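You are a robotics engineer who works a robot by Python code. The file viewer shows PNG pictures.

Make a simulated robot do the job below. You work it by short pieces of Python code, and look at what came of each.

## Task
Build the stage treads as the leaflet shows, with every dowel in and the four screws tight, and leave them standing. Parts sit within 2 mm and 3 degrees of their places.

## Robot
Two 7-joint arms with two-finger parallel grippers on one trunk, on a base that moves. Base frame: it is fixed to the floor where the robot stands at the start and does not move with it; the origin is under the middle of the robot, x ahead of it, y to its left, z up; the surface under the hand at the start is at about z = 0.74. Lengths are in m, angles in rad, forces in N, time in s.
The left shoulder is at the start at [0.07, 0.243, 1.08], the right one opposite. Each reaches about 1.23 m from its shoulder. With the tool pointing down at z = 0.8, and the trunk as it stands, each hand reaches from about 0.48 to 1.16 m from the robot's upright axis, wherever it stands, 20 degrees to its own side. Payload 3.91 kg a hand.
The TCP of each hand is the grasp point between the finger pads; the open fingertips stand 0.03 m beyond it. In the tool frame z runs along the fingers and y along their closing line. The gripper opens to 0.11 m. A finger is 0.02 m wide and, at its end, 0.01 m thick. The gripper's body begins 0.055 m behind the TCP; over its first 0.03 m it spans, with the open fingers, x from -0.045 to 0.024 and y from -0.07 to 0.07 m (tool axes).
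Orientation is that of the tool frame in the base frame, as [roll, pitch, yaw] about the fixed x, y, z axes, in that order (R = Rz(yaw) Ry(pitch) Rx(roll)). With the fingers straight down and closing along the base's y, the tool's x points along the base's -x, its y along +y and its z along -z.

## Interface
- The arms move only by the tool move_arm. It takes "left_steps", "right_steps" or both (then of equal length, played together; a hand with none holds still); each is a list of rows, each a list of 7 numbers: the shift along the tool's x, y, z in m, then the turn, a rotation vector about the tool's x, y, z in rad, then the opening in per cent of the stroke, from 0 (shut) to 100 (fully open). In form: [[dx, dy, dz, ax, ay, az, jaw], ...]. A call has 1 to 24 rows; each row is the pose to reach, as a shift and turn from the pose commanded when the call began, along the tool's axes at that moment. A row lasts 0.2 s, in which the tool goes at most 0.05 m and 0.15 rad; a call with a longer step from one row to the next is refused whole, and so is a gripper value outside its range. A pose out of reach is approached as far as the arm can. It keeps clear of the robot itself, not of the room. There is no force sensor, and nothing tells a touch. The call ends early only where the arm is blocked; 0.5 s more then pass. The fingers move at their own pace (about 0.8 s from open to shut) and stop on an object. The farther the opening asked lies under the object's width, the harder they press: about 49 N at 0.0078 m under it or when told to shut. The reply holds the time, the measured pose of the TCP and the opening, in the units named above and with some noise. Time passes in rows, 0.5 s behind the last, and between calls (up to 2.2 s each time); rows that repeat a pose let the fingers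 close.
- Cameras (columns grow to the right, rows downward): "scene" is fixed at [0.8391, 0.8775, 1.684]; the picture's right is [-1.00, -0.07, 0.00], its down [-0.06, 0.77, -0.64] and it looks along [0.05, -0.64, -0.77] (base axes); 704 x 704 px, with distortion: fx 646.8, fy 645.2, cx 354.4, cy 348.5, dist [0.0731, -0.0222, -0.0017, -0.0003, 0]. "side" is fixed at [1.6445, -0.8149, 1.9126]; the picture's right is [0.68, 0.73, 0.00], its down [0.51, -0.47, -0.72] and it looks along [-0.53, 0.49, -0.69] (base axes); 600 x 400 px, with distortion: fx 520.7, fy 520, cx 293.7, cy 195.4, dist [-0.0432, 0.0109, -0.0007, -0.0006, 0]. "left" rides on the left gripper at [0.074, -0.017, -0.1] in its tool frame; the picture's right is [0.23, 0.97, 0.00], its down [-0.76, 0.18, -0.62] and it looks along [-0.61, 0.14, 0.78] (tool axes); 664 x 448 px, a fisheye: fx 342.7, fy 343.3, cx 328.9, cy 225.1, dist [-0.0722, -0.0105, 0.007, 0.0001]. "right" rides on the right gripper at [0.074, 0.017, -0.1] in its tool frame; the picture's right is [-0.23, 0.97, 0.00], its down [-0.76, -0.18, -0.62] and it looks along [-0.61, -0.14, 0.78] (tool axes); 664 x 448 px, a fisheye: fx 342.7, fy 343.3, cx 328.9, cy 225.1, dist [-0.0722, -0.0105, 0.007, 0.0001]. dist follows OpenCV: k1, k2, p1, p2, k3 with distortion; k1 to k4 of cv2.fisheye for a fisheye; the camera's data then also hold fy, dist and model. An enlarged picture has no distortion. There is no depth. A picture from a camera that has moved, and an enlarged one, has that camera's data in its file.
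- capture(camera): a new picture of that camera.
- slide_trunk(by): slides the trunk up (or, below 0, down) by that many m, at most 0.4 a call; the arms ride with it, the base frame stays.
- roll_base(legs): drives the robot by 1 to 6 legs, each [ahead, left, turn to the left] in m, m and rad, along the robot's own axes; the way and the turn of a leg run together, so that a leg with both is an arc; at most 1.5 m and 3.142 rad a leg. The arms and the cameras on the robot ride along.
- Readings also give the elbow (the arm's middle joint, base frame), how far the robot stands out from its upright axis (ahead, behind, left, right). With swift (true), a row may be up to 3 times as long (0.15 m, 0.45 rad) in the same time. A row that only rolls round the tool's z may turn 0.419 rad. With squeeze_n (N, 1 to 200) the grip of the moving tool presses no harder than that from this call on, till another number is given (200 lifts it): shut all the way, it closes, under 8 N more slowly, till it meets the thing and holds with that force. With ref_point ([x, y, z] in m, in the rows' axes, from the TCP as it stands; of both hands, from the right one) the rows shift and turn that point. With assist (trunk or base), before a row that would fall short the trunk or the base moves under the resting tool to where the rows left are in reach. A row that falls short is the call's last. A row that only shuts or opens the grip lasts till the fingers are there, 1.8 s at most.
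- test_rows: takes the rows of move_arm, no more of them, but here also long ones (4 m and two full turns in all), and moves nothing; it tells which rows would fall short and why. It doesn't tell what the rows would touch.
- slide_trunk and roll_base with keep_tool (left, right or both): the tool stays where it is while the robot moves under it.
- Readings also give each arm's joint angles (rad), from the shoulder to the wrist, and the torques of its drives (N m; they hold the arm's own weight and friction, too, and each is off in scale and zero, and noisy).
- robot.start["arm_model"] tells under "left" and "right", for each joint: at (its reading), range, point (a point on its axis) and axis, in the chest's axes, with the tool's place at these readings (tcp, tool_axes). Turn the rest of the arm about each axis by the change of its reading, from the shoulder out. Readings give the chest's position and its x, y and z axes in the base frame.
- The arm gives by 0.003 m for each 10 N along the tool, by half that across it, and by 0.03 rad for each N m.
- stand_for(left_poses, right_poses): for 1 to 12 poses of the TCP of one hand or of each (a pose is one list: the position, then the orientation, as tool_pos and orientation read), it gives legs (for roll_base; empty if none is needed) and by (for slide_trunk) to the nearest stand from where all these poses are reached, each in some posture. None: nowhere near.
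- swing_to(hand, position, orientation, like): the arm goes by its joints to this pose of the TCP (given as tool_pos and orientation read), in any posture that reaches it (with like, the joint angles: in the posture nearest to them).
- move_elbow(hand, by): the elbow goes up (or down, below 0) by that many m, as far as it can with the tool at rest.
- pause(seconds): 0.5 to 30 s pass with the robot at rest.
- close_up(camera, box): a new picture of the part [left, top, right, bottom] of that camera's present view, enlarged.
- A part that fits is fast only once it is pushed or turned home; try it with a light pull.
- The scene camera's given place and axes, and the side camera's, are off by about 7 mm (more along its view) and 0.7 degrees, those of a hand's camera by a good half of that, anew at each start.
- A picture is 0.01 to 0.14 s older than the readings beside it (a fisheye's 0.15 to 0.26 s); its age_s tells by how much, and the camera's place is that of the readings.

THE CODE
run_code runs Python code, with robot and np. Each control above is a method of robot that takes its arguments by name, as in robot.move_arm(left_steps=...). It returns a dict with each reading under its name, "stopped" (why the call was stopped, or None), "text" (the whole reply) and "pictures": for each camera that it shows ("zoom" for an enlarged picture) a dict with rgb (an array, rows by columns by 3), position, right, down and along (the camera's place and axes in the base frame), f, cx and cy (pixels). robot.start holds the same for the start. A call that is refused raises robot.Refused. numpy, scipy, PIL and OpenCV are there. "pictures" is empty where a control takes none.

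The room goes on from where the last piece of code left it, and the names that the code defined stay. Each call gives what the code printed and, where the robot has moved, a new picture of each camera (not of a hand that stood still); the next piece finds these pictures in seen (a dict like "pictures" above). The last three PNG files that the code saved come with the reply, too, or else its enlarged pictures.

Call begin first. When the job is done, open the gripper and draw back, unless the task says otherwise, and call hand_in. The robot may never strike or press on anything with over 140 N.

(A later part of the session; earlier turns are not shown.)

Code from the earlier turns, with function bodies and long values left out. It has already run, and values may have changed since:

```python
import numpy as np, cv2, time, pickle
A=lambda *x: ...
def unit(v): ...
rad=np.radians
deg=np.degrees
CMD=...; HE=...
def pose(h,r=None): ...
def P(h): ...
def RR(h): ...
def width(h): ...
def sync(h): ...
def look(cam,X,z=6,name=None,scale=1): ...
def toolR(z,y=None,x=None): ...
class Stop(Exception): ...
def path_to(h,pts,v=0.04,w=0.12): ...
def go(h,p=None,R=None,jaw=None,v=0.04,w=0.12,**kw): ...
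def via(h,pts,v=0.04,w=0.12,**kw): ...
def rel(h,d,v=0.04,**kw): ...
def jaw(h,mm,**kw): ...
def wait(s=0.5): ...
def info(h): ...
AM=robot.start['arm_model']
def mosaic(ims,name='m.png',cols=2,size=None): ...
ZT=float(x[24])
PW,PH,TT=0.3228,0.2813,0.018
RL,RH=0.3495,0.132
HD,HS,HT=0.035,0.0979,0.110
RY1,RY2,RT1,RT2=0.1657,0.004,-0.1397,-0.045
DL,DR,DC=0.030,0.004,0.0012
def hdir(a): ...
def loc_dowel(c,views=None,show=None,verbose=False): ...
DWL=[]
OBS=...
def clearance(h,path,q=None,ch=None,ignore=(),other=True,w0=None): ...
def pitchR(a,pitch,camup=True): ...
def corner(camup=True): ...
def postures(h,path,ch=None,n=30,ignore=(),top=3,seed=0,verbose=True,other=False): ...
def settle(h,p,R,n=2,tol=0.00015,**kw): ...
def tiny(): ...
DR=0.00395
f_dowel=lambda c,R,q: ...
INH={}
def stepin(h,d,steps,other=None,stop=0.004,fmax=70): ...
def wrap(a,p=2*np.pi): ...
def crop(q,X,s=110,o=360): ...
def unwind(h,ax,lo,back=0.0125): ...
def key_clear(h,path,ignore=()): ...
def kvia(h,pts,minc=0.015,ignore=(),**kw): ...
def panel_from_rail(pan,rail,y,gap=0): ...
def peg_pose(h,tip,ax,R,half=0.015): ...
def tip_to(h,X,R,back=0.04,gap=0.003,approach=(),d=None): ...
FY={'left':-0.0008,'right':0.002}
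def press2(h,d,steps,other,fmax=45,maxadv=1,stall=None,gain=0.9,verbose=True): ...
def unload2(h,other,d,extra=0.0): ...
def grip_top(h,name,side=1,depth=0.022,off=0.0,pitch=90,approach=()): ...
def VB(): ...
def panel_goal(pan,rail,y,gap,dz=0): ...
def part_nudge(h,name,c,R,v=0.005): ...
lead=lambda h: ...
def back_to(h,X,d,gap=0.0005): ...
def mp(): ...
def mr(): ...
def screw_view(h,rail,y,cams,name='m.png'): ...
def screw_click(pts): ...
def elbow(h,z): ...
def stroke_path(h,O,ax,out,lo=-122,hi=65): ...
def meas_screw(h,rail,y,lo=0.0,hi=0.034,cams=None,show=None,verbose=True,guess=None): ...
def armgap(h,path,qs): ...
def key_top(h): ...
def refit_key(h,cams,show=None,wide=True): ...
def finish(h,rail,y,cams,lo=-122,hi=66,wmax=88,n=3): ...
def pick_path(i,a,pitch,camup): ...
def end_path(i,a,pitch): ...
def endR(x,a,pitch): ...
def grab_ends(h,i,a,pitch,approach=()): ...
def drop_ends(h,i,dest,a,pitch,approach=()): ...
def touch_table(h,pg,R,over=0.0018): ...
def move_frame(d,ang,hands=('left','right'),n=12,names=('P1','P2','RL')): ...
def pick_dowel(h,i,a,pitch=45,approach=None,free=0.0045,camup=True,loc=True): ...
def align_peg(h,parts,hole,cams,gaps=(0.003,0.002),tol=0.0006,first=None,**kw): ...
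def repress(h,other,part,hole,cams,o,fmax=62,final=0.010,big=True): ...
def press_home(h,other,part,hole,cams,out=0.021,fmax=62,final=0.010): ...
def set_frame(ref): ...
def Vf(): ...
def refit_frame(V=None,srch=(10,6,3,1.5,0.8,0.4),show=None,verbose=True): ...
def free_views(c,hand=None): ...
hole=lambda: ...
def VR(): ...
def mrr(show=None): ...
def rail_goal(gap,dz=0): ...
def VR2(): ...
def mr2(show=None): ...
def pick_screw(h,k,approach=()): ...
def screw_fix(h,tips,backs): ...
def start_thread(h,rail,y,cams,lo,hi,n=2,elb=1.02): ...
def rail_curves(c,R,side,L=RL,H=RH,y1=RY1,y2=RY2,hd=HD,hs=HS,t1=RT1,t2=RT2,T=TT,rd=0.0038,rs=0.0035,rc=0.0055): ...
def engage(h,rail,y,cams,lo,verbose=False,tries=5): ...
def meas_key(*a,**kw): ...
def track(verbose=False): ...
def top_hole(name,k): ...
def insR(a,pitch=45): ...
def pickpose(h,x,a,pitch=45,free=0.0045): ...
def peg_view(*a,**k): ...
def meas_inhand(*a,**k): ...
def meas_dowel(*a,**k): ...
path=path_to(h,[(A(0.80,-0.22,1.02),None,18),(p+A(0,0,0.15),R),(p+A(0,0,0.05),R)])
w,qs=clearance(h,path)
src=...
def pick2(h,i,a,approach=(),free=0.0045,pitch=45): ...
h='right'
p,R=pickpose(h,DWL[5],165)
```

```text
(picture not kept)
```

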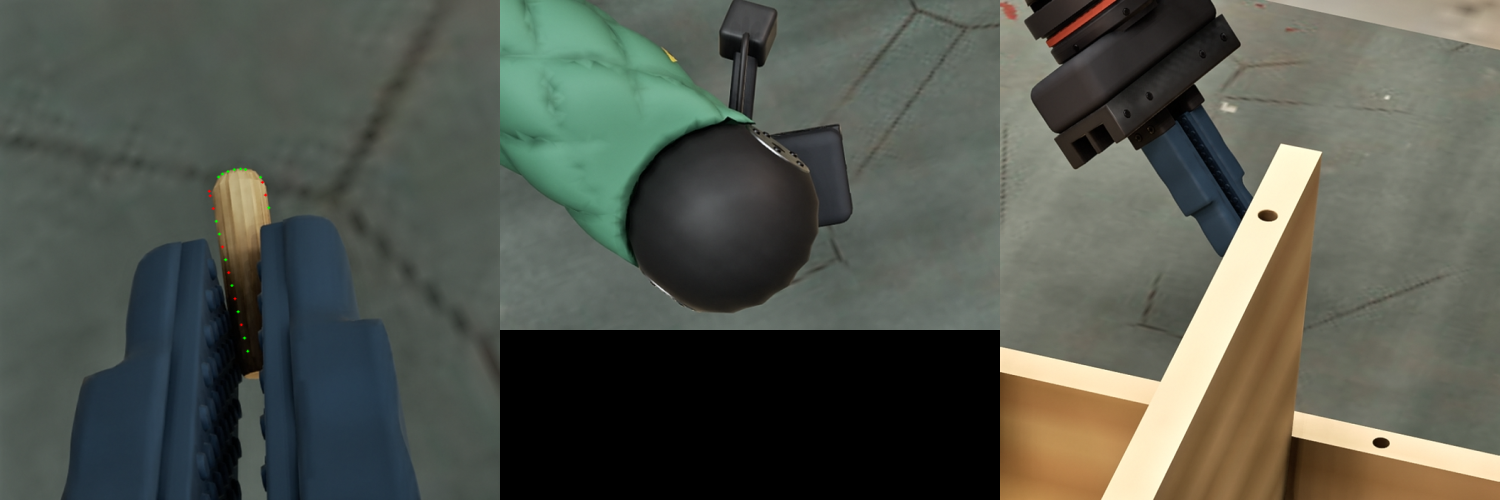

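```python
tiny()
h='right'; DN=A(0,0,-1)
H,_=top_hole('RR',1); p1,R1=peg_pose(h,H+A(-0.02,-0.06,0.07),DN,insR(0))
pts=[(P(h)+A(-0.03,0,0.2),None),(A(0.78,-0.10,1.03),R1),(p1,R1)]
path=path_to(h,pts); w,qs=clearance(h,path); print({k:v for k,v in w.items() if v[0]<0.04},qs[-1].round(2))
via(h,pts); info(h)
meas_inhand(h,show='m.png')
```

```text
{} [ 1.7   0.5  -1.93  2.24 -2.45  1.42 -1.19]
right p [0.7075 0.0177 0.9799] z [ 0.699  0.053 -0.713] x [-0.715  0.05  -0.698] w 6.1 err [ 0.6 -3.  -1.4] [ 2. -1.  2.] q [ 1.67  0.52 -1.92  2.25 -2.48  1.43 -1.2 ] elb [ 0.61 -0.48  1.27]
inhand [ 0.44  0.61 34.34] [ 0.696 -0.042  0.717] [(10, 15), (28, 30), (17, 20)]
at 3435 s; pictures: scene, right, side, t.png, m.png
```

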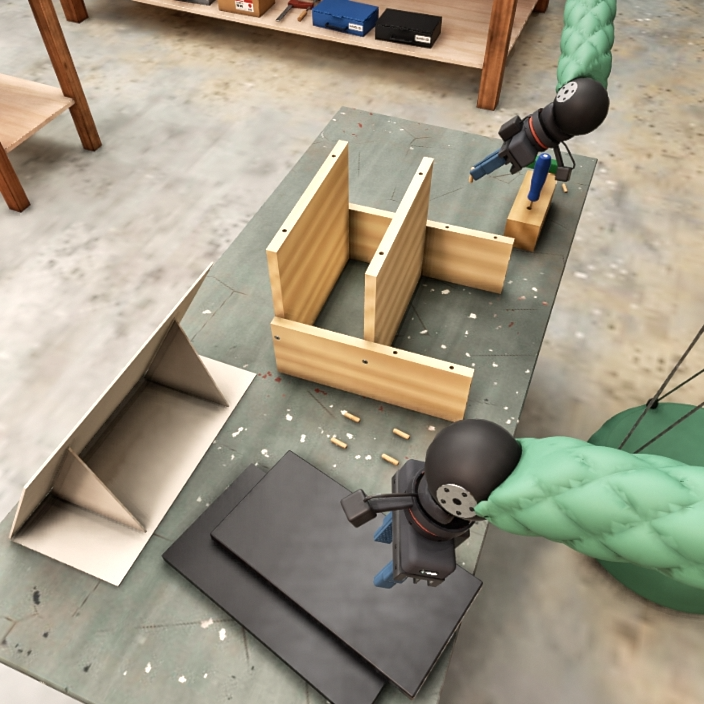

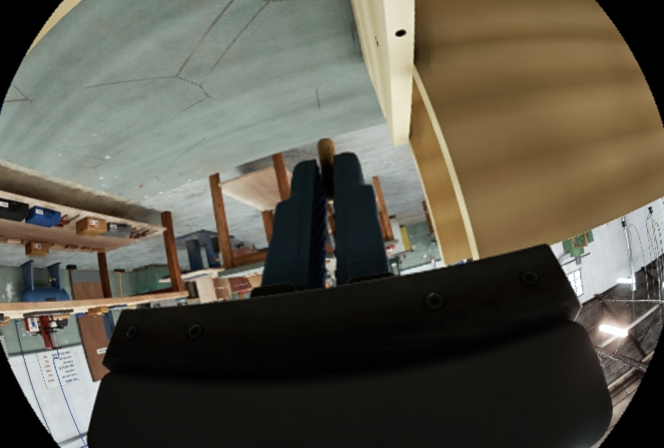

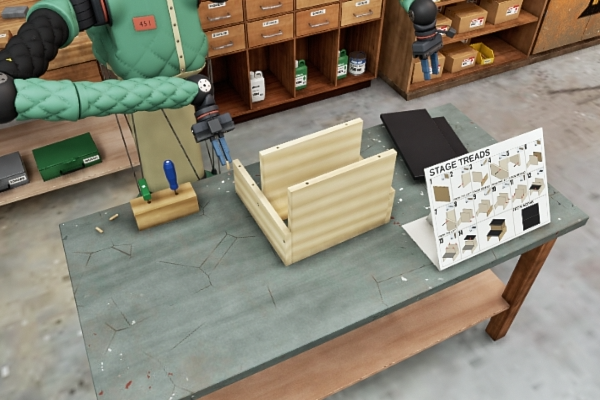

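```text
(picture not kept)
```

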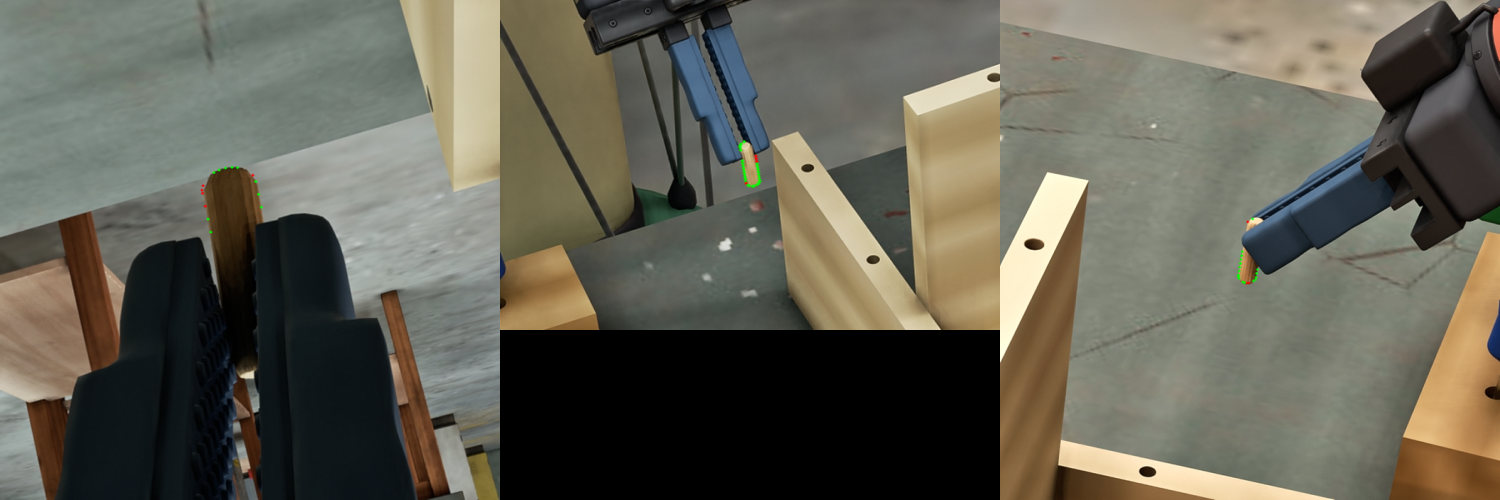

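```python
tiny()
h='right'; CAMS=[h,'side','scene']; hole=lambda:top_hole('RR',1)
H,_=hole(); p1,R1=peg_pose(h,H+A(0,0,0.04),DN,insR(0)); p2,R2=peg_pose(h,H+A(0,0,0.008),DN,insR(0))
via(h,[(p1,R1)]); sync(h); go(h,p2,R2,v=0.015); settle(h,p2,R2,1)
r=align_peg(h,['RR'],hole,CAMS); info(h)
mosaic([crop(q,H+A(0,0,0.008),s,500) for q,s in zip(peg_view.V[:3],(150,60,60))],'m.png',3)
```

```text
tip-hole [-1.77 -0.23  7.99] axis err [ 6. -3.  0.] inhand [ 0.4  0.6 34.5]
tip-hole [0.11 0.6  3.08] axis err [-3. -8.  0.] inhand [ 0.3  0.5 34.7]
tip-hole [-0.01 -0.7   2.35] axis err [ 1.  2. -0.] inhand [ 0.3  0.5 34.8]
tip-hole [ 0.12 -0.27  1.86] axis err [ 1.  1. -0.] inhand [ 0.3  0.5 34.9]
right p [0.7288 0.0816 0.9143] z [ 0.69   0.035 -0.723] x [-0.724  0.023 -0.69 ] w 6.1 err [ 0.5 -2.2  0.9] [-3.  4.  7.] q [ 1.58  0.37 -1.94  2.09 -2.52  1.43 -1.19] elb [ 0.64 -0.4   1.22]
at 3442 s; pictures: scene, right, side, t.png, a.png, m.png
```

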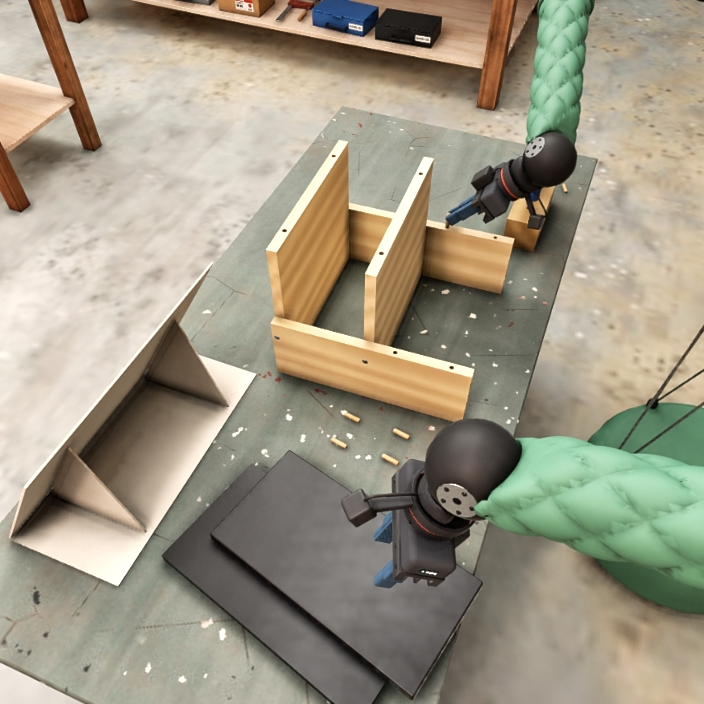

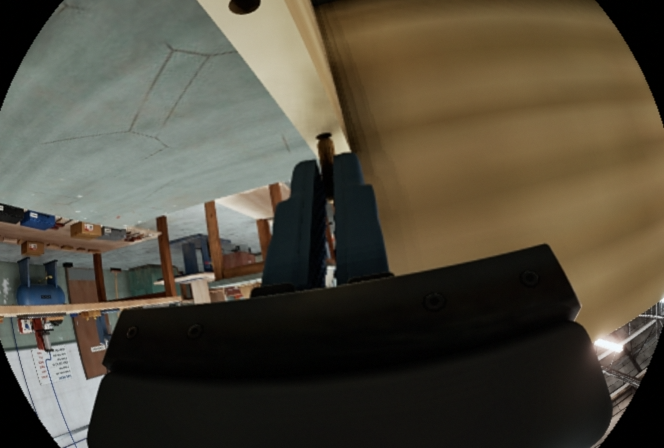

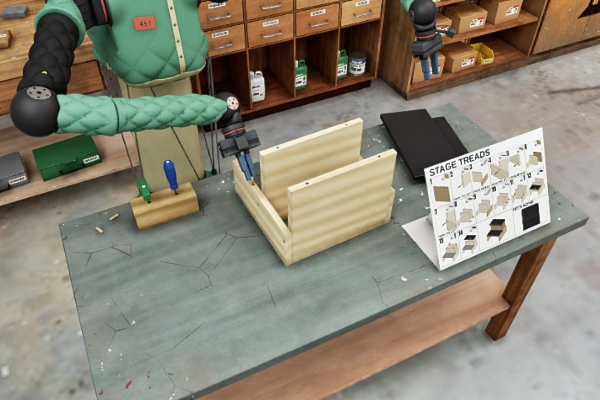

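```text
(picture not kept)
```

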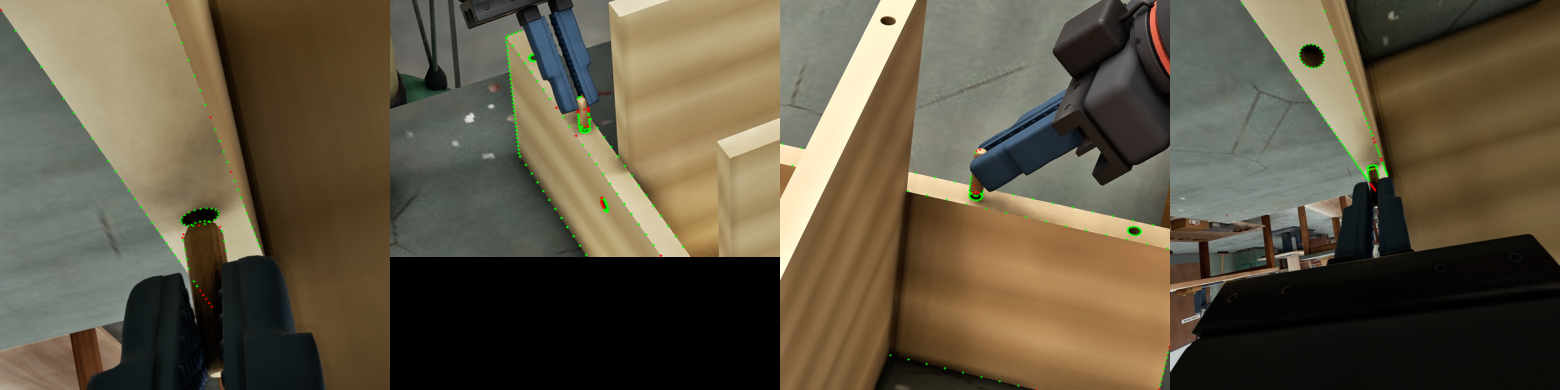

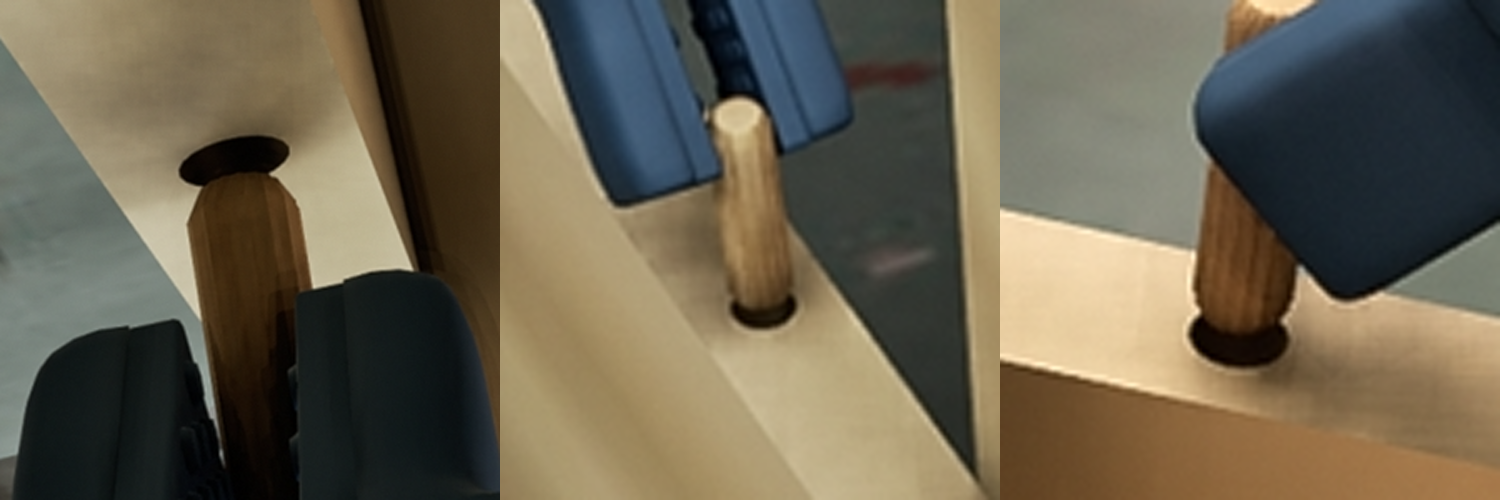

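```python
tiny()
h='right'
stepin(h,DN,[0.002]*7,stop=0.0045,fmax=15)
tip,dax,H,hax=peg_view(h,f_dowel,0.015,['RR'],hole,CAMS,verbose=False,sig=(.0005,.0003,.0005,.02,.02,.02))
mosaic([crop(q,H+A(0,0,0.008),s,500) for q,s in zip(peg_view.V[:3],(150,60,60))],'m.png',3)
```

```text
cmd:adv 2.0:3.1(1N) 4.0:4.3(-2N) 6.0:5.4(3N) 8.0:6.6(6N) 10.0:6.2(11N) 12.0:9.2(12N) 14.0:9.4(14N) lateral [-1. -0.  0.]
tip-hole [-0.14  0.82 -6.96] axis err [-3. -4.  0.] inhand [ 0.3  0.5 35. ]
at 3446 s; pictures: scene, right, side, t.png, m.png
```

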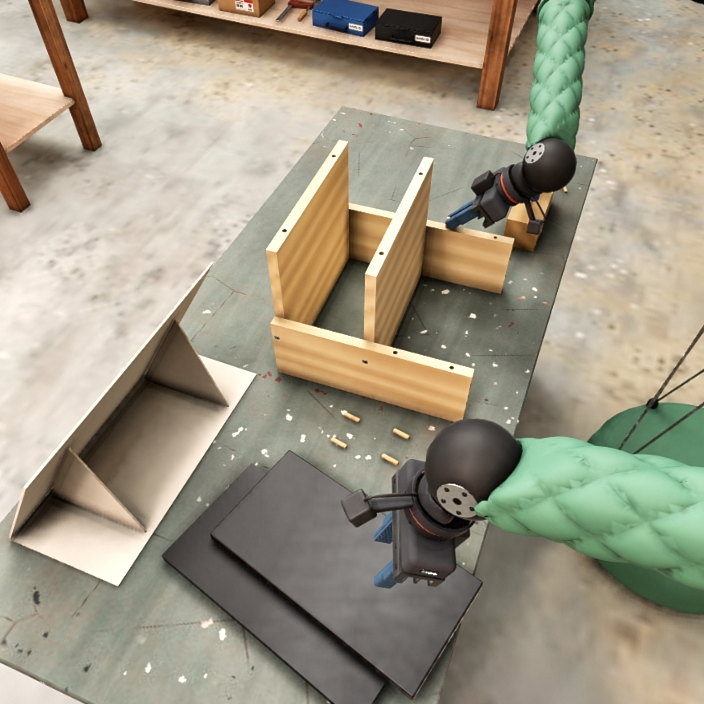

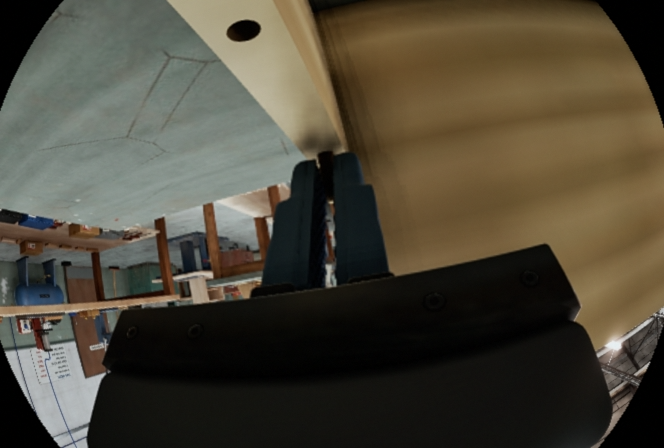

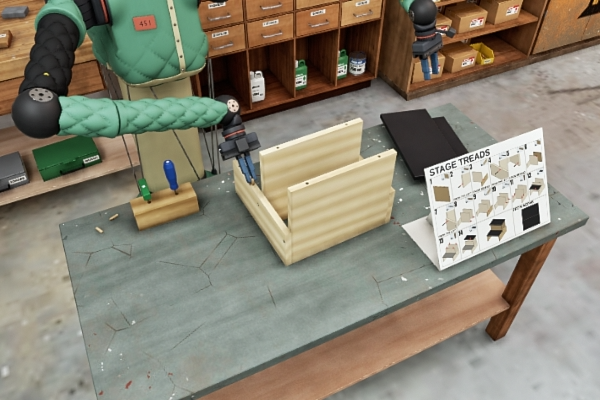

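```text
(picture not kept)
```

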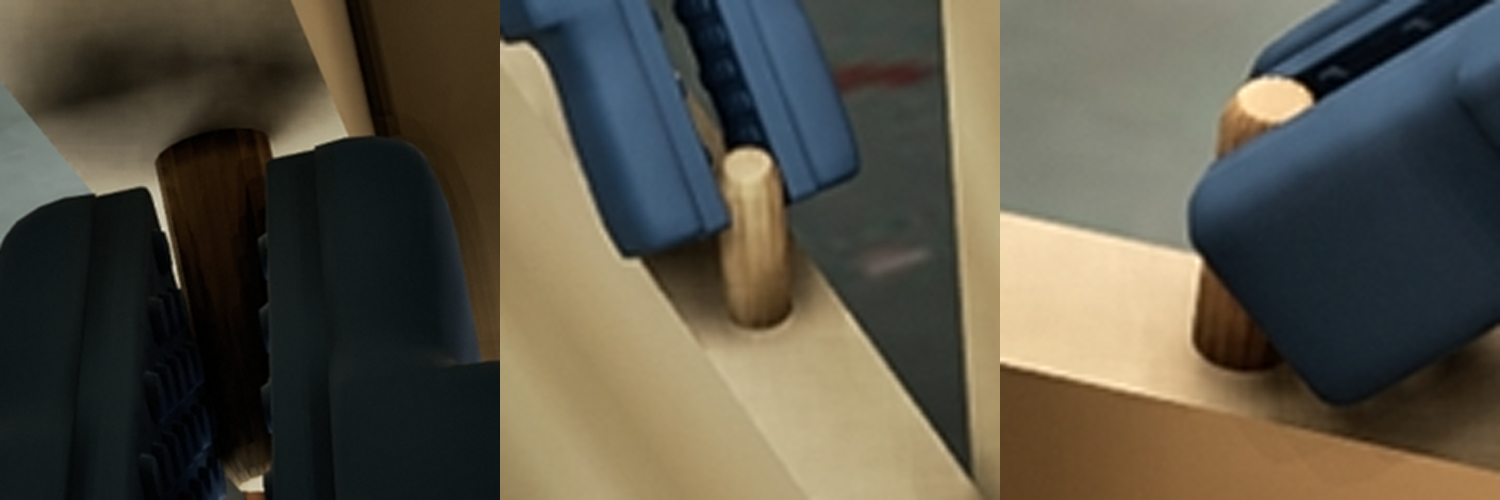

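```python
tiny()
src='''
def press_opts(h,X,azs=(0,20,45,70,90,-20,-45,-70,-90),pitches=(76,),cu=(False,True),n=4):
    out=[]; lo,hi=A(AM[h]['range']).T
    for a in azs:
      for pt in pitches:
        for c in cu:
            R=pitchR(rad(a),pt,c); L=A(-0.003 if c else 0.003,FY[h]*0.6,0.03); p=A(X)-R@L
            path=path_to(h,[(p+A(0,0,0.03),R,0),(p-A(0,0,0.02),R,0)]); w,qs=clearance(h,path); qs=np.array(qs)
            if ('ik','fail') in w: continue
            mg=np.minimum(qs-lo,hi-qs)[-2:].min(); cl=min(v[0] for k,v in w.items() if k[0]!='finger')
            out.append((min(mg,0.35)+min(cl,0.025)*15-len(path)*0.006,a,pt,c,round(mg,2),cl,qs[-1].round(2)))
    out.sort(key=lambda o:-o[0])
    for o in out[:n]: print(o[1:])
    return out
def let_go(h,back=0.004):
    rel(h,[0,0,back],safe=False); jaw(h,22,safe=False); rel(h,[0,0,0.035],v=0.012,safe=False)
def press_top(h,part,hole,cams,o,a,pt,c,fmax=58):
    H,hax=hole(); R=pitchR(rad(a),pt,c); L=A(-0.003 if c else 0.003,FY[h]*0.6,0.03); p=H+A(0,0,o+0.0006)-R@L
    via(h,[(p+A(0,0,0.025),R,0)]); jaw(h,0,safe=False); sync(h); settle(h,p+A(0,0,0.02),R,1); go(h,CMD[h][0]-A(0,0,0.016),v=0.012,safe=False); settle(h,p+A(0,0,0.004),R,2)
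    press_top.V=[look(k,H+A(0,0,0.02),6) for k in('side','scene')]
    adv,lag=stepin(h,[0,0,-1],[0.004]*4+[0.003]*12,stop=0.03,fmax=fmax); press_top.z=(P(h)+RR(h)@L-H)[2]; print('tips over edge %.1f'%(press_top.z*1000))
    rel(h,[0,0,lag+0.004],v=0.008,safe=False); go(h,CMD[h][0]+A(0,0,0.022),jaw=25,v=0.015,safe=False)
    return meas_dowel(part,hole,0.010,cams,show='f.png',psig=(0.0015,0.004),osig=0.0015)[0]
'''
exec(src); open('lib4.py','a').write(src)
h='right'; let_go(h)
o,end=meas_dowel('RR',hole,0.023,['side','scene'],show='m.png',osig=0.002)
op=press_opts(h,end)
```

```text
dowel out 22.81 lateral [0.13 0.08 0.  ] [(152, 173), (97, 101)]
(20, 76, False, np.float64(0.6), 0.0142, array([ 1.62,  0.39, -1.89,  1.91, -1.87,  1.18, -1.89]))
(0, 76, False, np.float64(0.61), 0.0125, array([ 1.57,  0.37, -1.83,  1.89, -1.91,  1.32, -1.55]))
(45, 76, False, np.float64(0.6), 0.0099, array([ 1.69,  0.4 , -1.97,  1.9 , -1.76,  1.02, -2.36]))
(-20, 76, False, np.float64(0.53), 0.006, array([ 1.52,  0.35, -1.77,  1.86, -1.92,  1.45, -1.23]))
at 3449 s; pictures: scene, right, side, t.png, m.png
```

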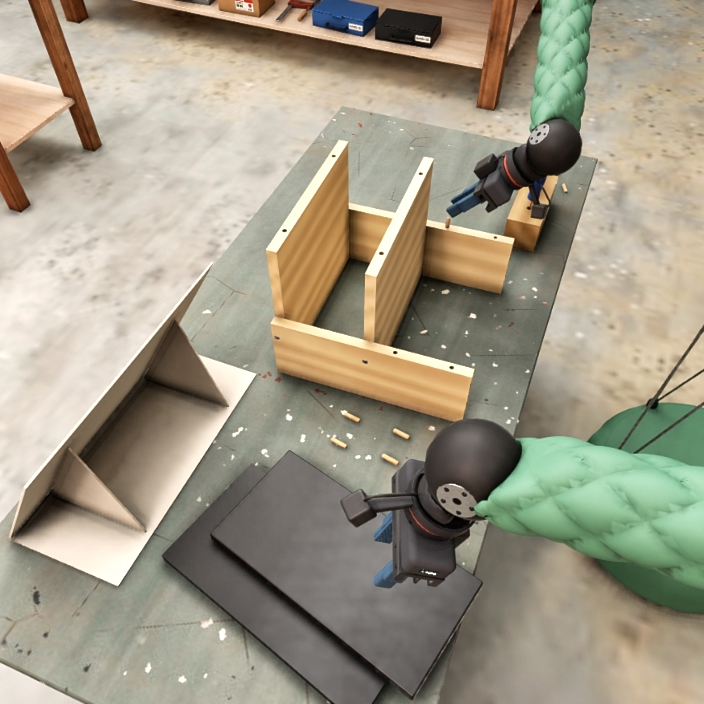

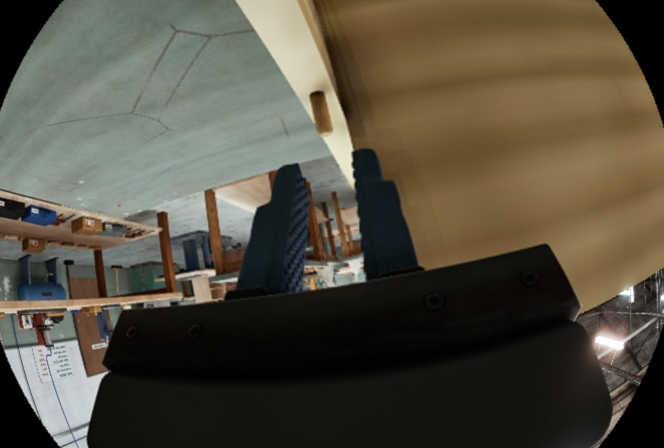

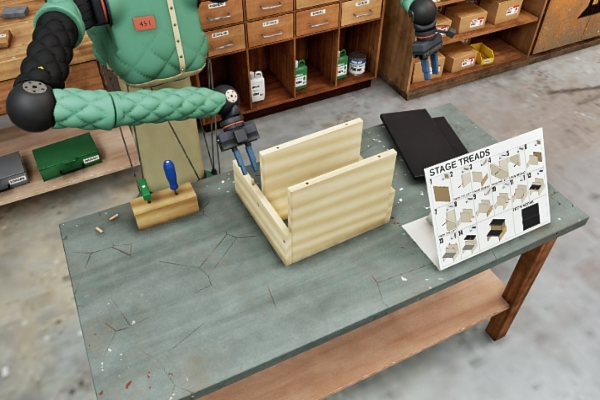

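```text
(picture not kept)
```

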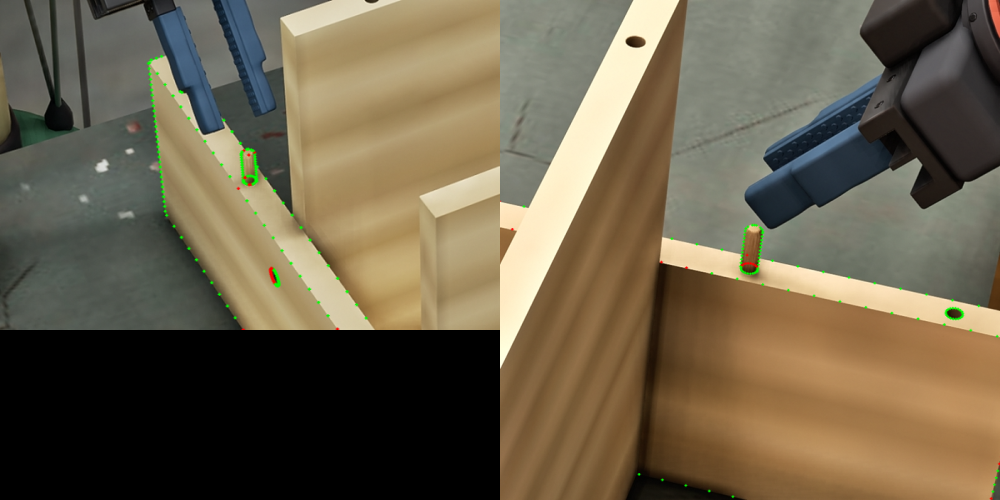

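```python
tiny()
h='right'
o=press_top(h,'RR',hole,['side','scene'],o,15,76,False)
H,_=hole(); mosaic([crop(q,H+A(0,0,0.02),70,500) for q in press_top.V],'m.png',2)
```

```text
cmd:adv 4.0:4.1(4N) 8.0:4.5(13N) 12.0:7.5(19N) 16.0:8.5(22N) 19.0:10.0(28N) 22.0:12.2(32N) 25.0:13.2(37N) 28.0:15.4(41N) 31.0:16.6(43N) 34.0:17.6(46N) 37.0:18.1(52N) 40.0:18.1(58N) lateral [-0.3  1.5  0. ]
tips over edge 10.4
dowel out 9.77 lateral [0.06 0.06 0.  ] [(131, 152), (93, 94)]
at 3463 s; pictures: scene, right, side, t.png, f.png, m.png
```

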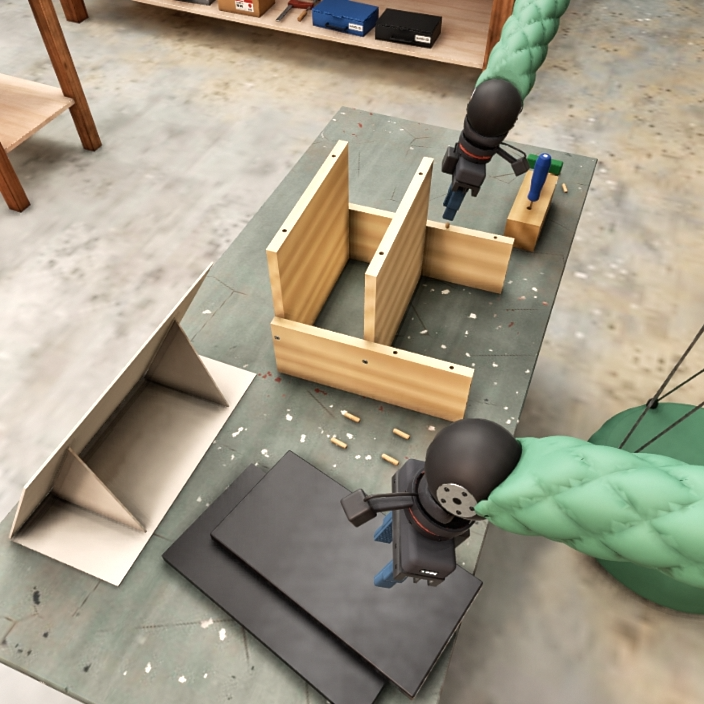

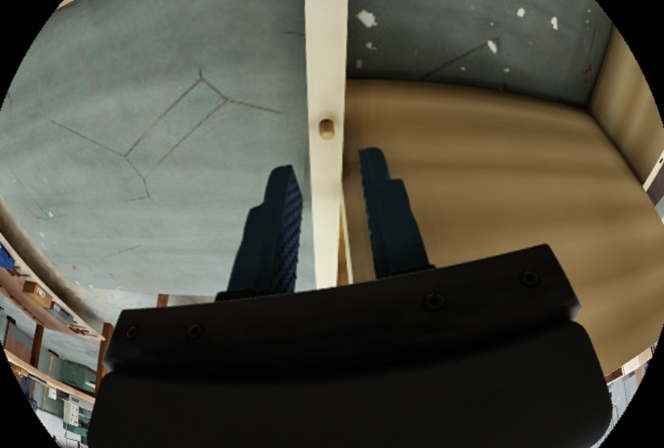

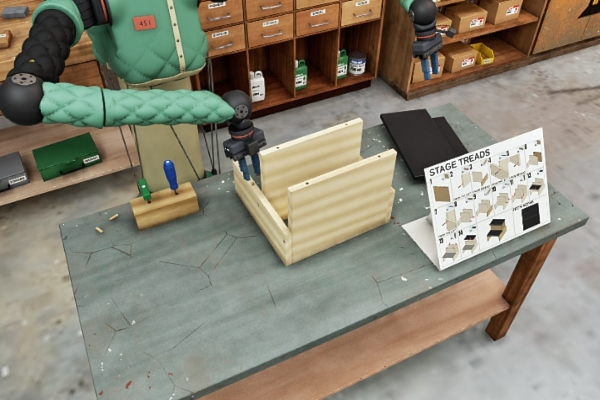

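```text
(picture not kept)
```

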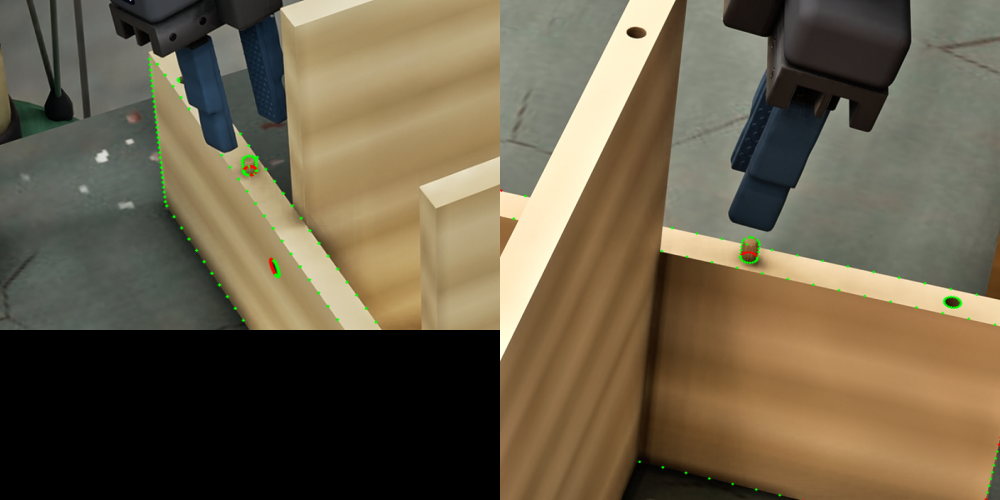

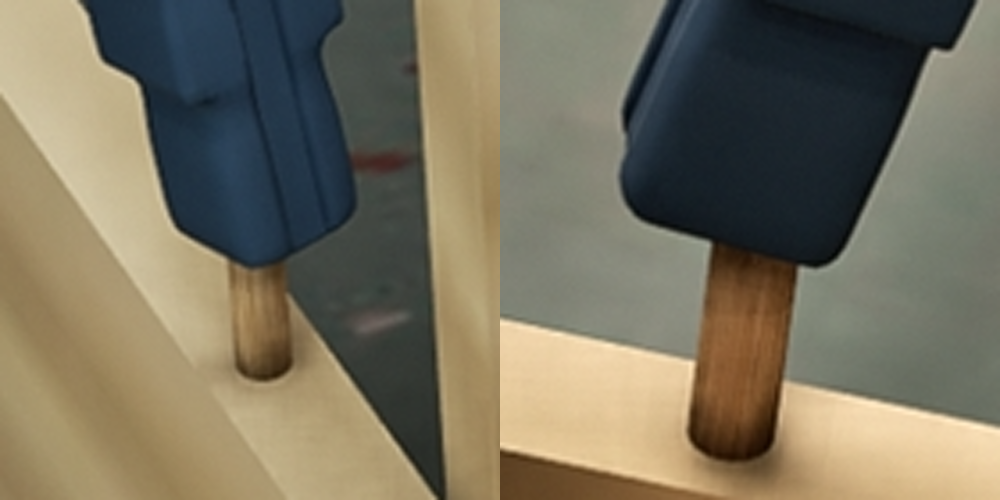

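```python
tiny()
src='''
def route(h,pts,lim=0.02):
    path=path_to(h,pts); w,qs=clearance(h,path); qs=np.array(qs); lo,hi=A(AM[h]['range']).T
    print('route',{k:v for k,v in w.items() if v[0]<lim},qs[-1].round(2),'marg %.2f'%np.minimum(qs-lo,hi-qs).min(),'j6 %.2f'%np.abs(qs[:,5]).min())
def over_hole(h,part,k,az,cams,approach=(),off=(-0.02,0,0.06)):
    hole=lambda:top_hole(part,k); H,_=hole(); DN=A(0,0,-1); p1,R1=peg_pose(h,H+A(off),DN,insR(az))
    pts=[(a[0],R1 if isinstance(a[1],str) else a[1]) for a in approach]+[(p1,R1)]; route(h,pts); via(h,pts)
    meas_inhand(h,cams=cams,show='f.png')
    p1,R1=peg_pose(h,H+A(0,0,0.035),DN,insR(az)); p2,R2=peg_pose(h,H+A(0,0,0.008),DN,insR(az))
    via(h,[(p1,R1)]); sync(h); go(h,p2,R2,v=0.015); settle(h,p2,R2,1)
    tip,dax,H,hax=align_peg(h,[part],hole,cams); info(h)
    mosaic([crop(q,H+A(0,0,0.008),150 if q['cam'] in HE else 60,500) for q in peg_view.V[:len(cams)]],'m.png',3); return tip-H
def push_in(h,part,k,cams):
    hole=lambda:top_hole(part,k); adv,lag=stepin(h,[0,0,-1],[0.002]*7,stop=0.0048,fmax=15)
    tip,dax,H,hax=peg_view(h,f_dowel,0.015,[part],hole,cams,verbose=False,sig=(.0005,.0003,.0005,.02,.02,.02))
    mosaic([crop(q,H+A(0,0,0.008),150 if q['cam'] in HE else 60,500) for q in peg_view.V[:len(cams)]],'a.png',3); return (H-tip)[2],lag
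'''
exec(src); open('lib4.py','a').write(src)
h='right'
p,R=pickpose(h,DWL[7],112)
ap=[(P(h)+A(0,-0.03,0.1),None,18),(A(0.74,-0.25,1.03),toolR([0,0,-1],x=[-0.6,0.8,0])),(p+A(0.04,-0.08,0.2),R),(p+A(0,-0.01,0.08),R)]
route(h,ap)
pick2(h,7,112,ap); info(h)
```

```text
route {} [ 1.41  1.36 -1.91  2.06 -0.96  1.02 -1.63] marg 0.45 j6 1.02
hand view [-1.3 -0.4] -0.0
touch dz -0.0 lag 2.3 F 11 grip 6.2 6.2
(array([0.0007, 0.0007, 0.0347]), array([0.7067, 0.    , 0.7075]))
right p [ 0.574  -0.3349  0.8045] z [-0.275  0.65  -0.709] x [-0.27   0.655  0.705] w 6.2 err [ 3.8  0.8 -1. ] [2. 2. 6.] q [ 1.38  1.31 -1.95  2.02 -0.98  0.96 -1.66] elb [ 0.29 -0.75  1.18]
at 3478 s; pictures: scene, right, side, t.png
```

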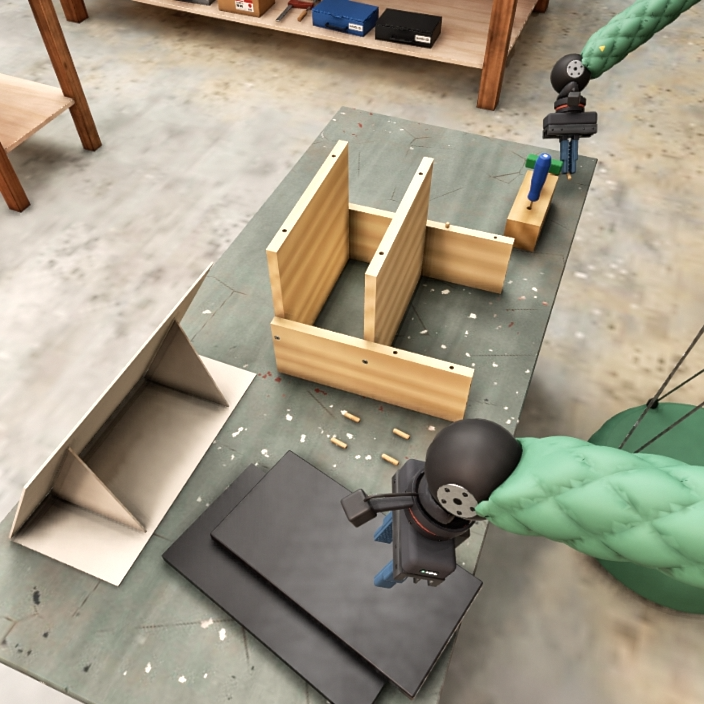

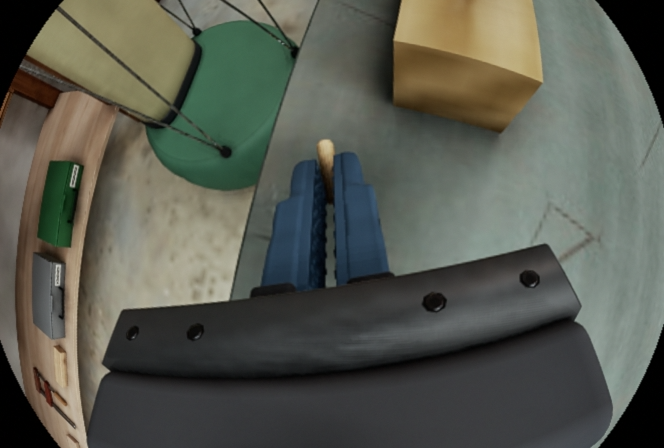

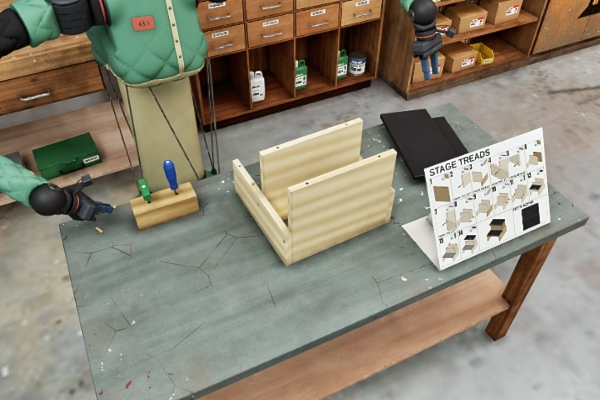

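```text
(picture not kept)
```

```python
tiny()
h='right'; CAMS=[h,'side','scene']
d=over_hole(h,'RR',0,-10,CAMS,[(P(h)+A(0.06,-0.02,0.22),None),(A(0.76,-0.22,1.06),toolR([0,0,-1],x=[-0.6,0.8,0])),(A(0.72,0.03,1.04),'R')],off=(0.0,0.0,0.07))
```

```text
route {} [ 1.79  0.22 -2.    2.24 -2.26  1.64 -0.85] marg 0.27 j6 1.01
inhand [-0.2  -0.01 34.07] [0.714 0.003 0.7  ] [(11, 13), (28, 32), (18, 18)]
tip-hole [-0.68  0.7   7.9 ] axis err [ 2.  2. -0.] inhand [-0.3 -0.1 34.3]
tip-hole [ 0.02 -0.61  2.87] axis err [ -5. -11.   0.] inhand [-0.4 -0.1 34.6]
tip-hole [0.82 0.35 2.45] axis err [-2.  0.  0.] inhand [-0.5 -0.1 34.8]
tip-hole [0.55 0.14 1.68] axis err [-2. -1.  0.] inhand [-0.5 -0.1 34.9]
right p [0.6335 0.0852 0.913 ] z [ 0.698 -0.13  -0.705] x [-0.694  0.122 -0.71 ] w 6.2 err [-1.5  0.   3.5] [-2.  3. -7.] q [ 1.7   0.19 -2.08  2.2  -2.38  1.64 -0.8 ] elb [ 0.66 -0.31  1.28]
at 3492 s; pictures: scene, right, side, f.png, a.png, m.png
```

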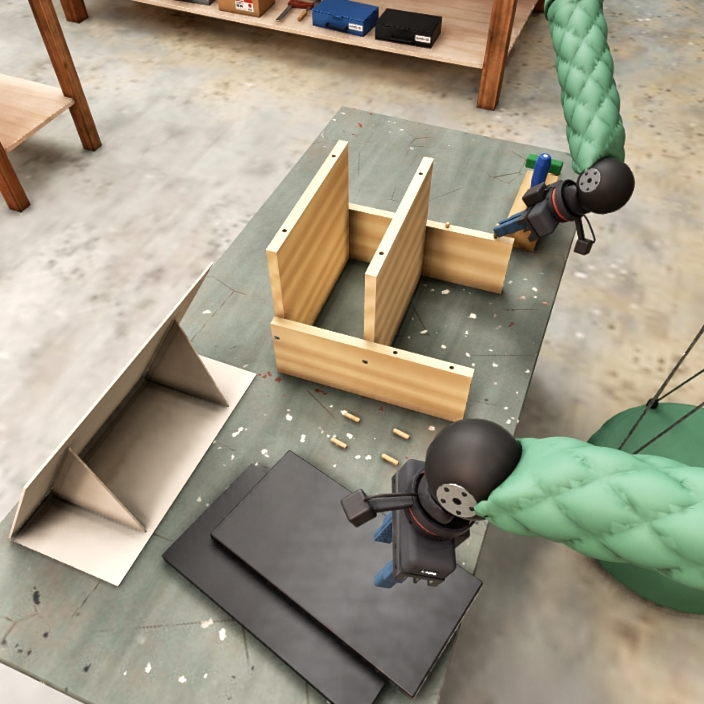

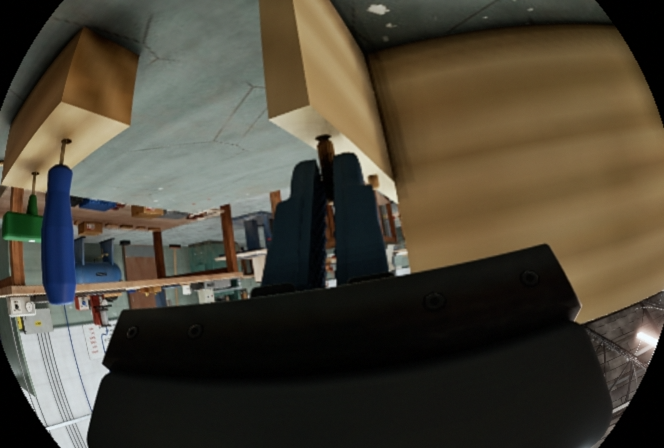

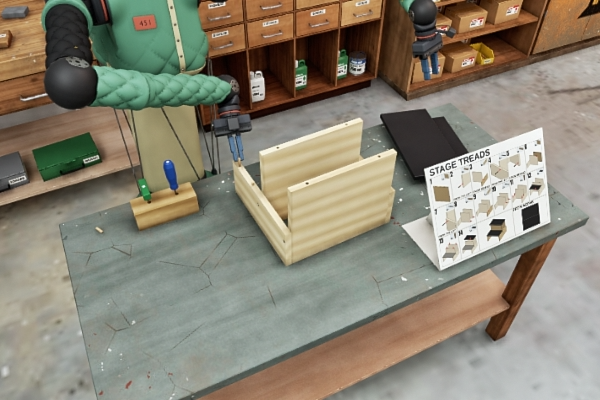

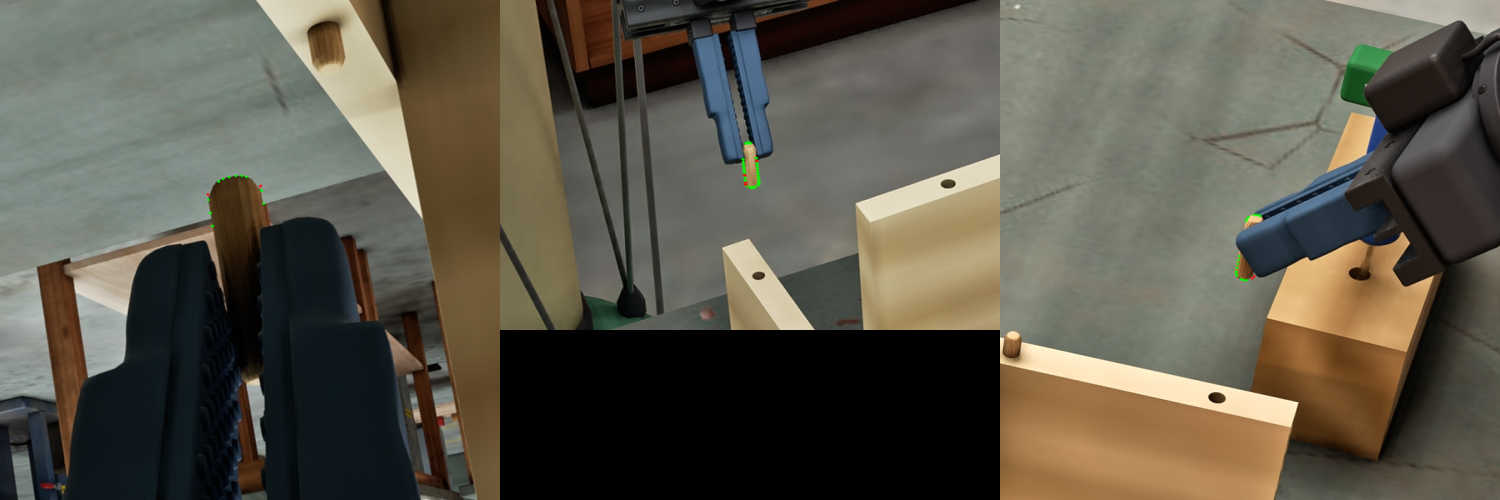

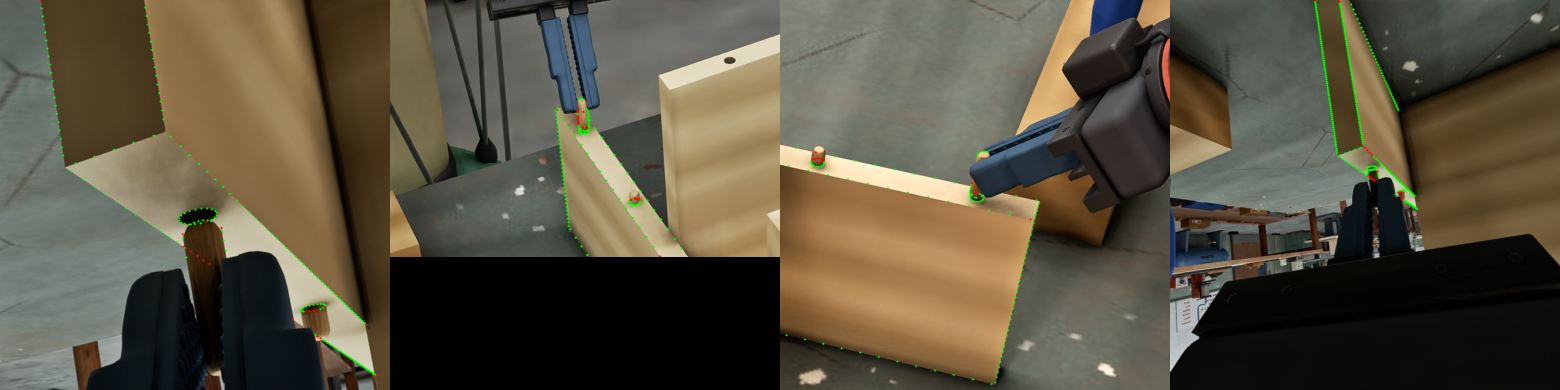

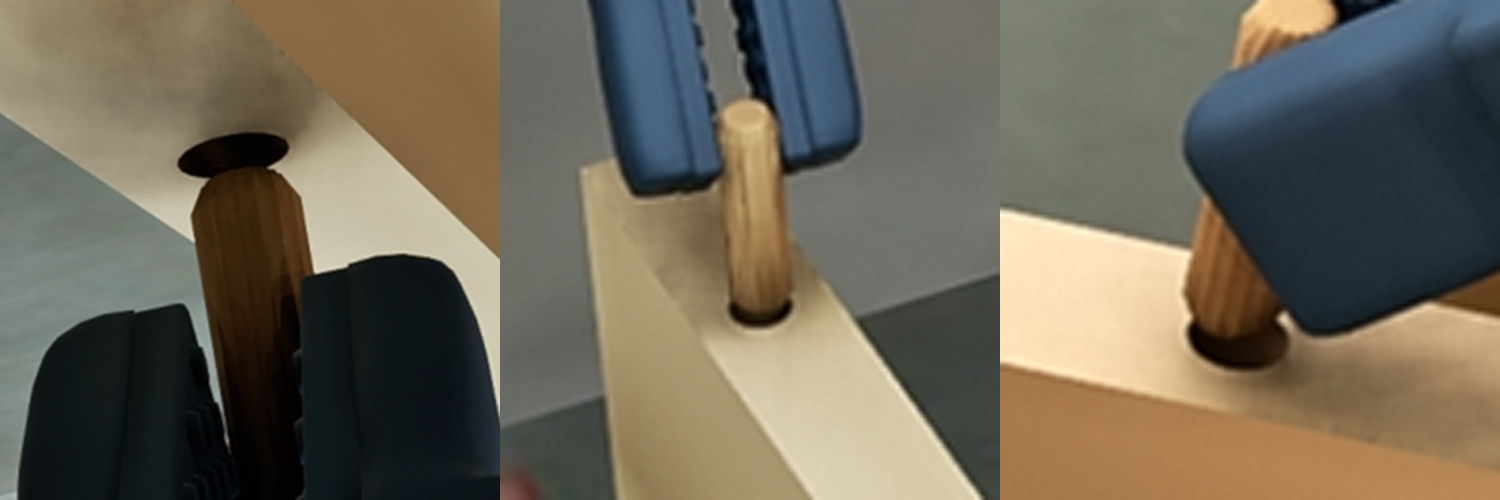

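```python
tiny()
src='''
def seat(h,part,k,cams,fixed=('side','scene'),opt=None,**kw):
    hole=lambda:top_hole(part,k); dep,lag=push_in(h,part,k,cams)
    if dep<0.0045: raise Stop('only %.1f mm in'%(dep*1000))
    let_go(h,max(lag-0.0005,0)); o,end=meas_dowel(part,hole,0.030-dep,list(fixed),osig=0.002,wide=h if len(fixed)<2 else None)
    if not 0.019<o<0.0265: raise Stop('stand-out %.1f'%(o*1000))
    op=opt or press_opts(h,end,n=1,**kw)[0][1:4]
    return press_top(h,part,hole,list(fixed),o,*op)
'''
exec(src); open('lib4.py','a').write(src)
h='right'; seat(h,'RR',0,CAMS,pitches=(80,))
```

```text
cmd:adv 2.0:2.1(-0N) 4.0:5.0(0N) 6.0:7.2(2N) 8.0:6.9(6N) 10.0:8.3(6N) 12.0:8.6(7N) 14.0:10.9(12N) lateral [-0.8 -0.8  0. ]
tip-hole [-0.17 -0.02 -8.64] axis err [-5. -4.  0.] inhand [-0.5 -0.1 34.9]
dowel out 22.26 lateral [-0.05  0.04  0.  ] [(125, 136), (116, 123)]
(0, 80, False, np.float64(0.44), 0.0813, array([ 1.66,  0.36, -1.94,  2.06, -1.84,  1.26, -1.38]))
cmd:adv 4.0:3.5(4N) 8.0:2.8(13N) 12.0:4.6(18N) 16.0:7.8(24N) 19.0:10.2(29N) 22.0:11.4(31N) 25.0:12.8(35N) 28.0:14.3(39N) 31.0:14.4(43N) 34.0:16.1(48N) 37.0:16.2(56N) 40.0:16.2(63N) lateral [-1.3  0.9  0. ]
tips over edge 10.5
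dowel out 9.68 lateral [-0.07  0.01  0.  ] [(111, 120), (116, 124)]
at 3512 s; pictures: scene, right, side, t.png, a.png, f.png
```

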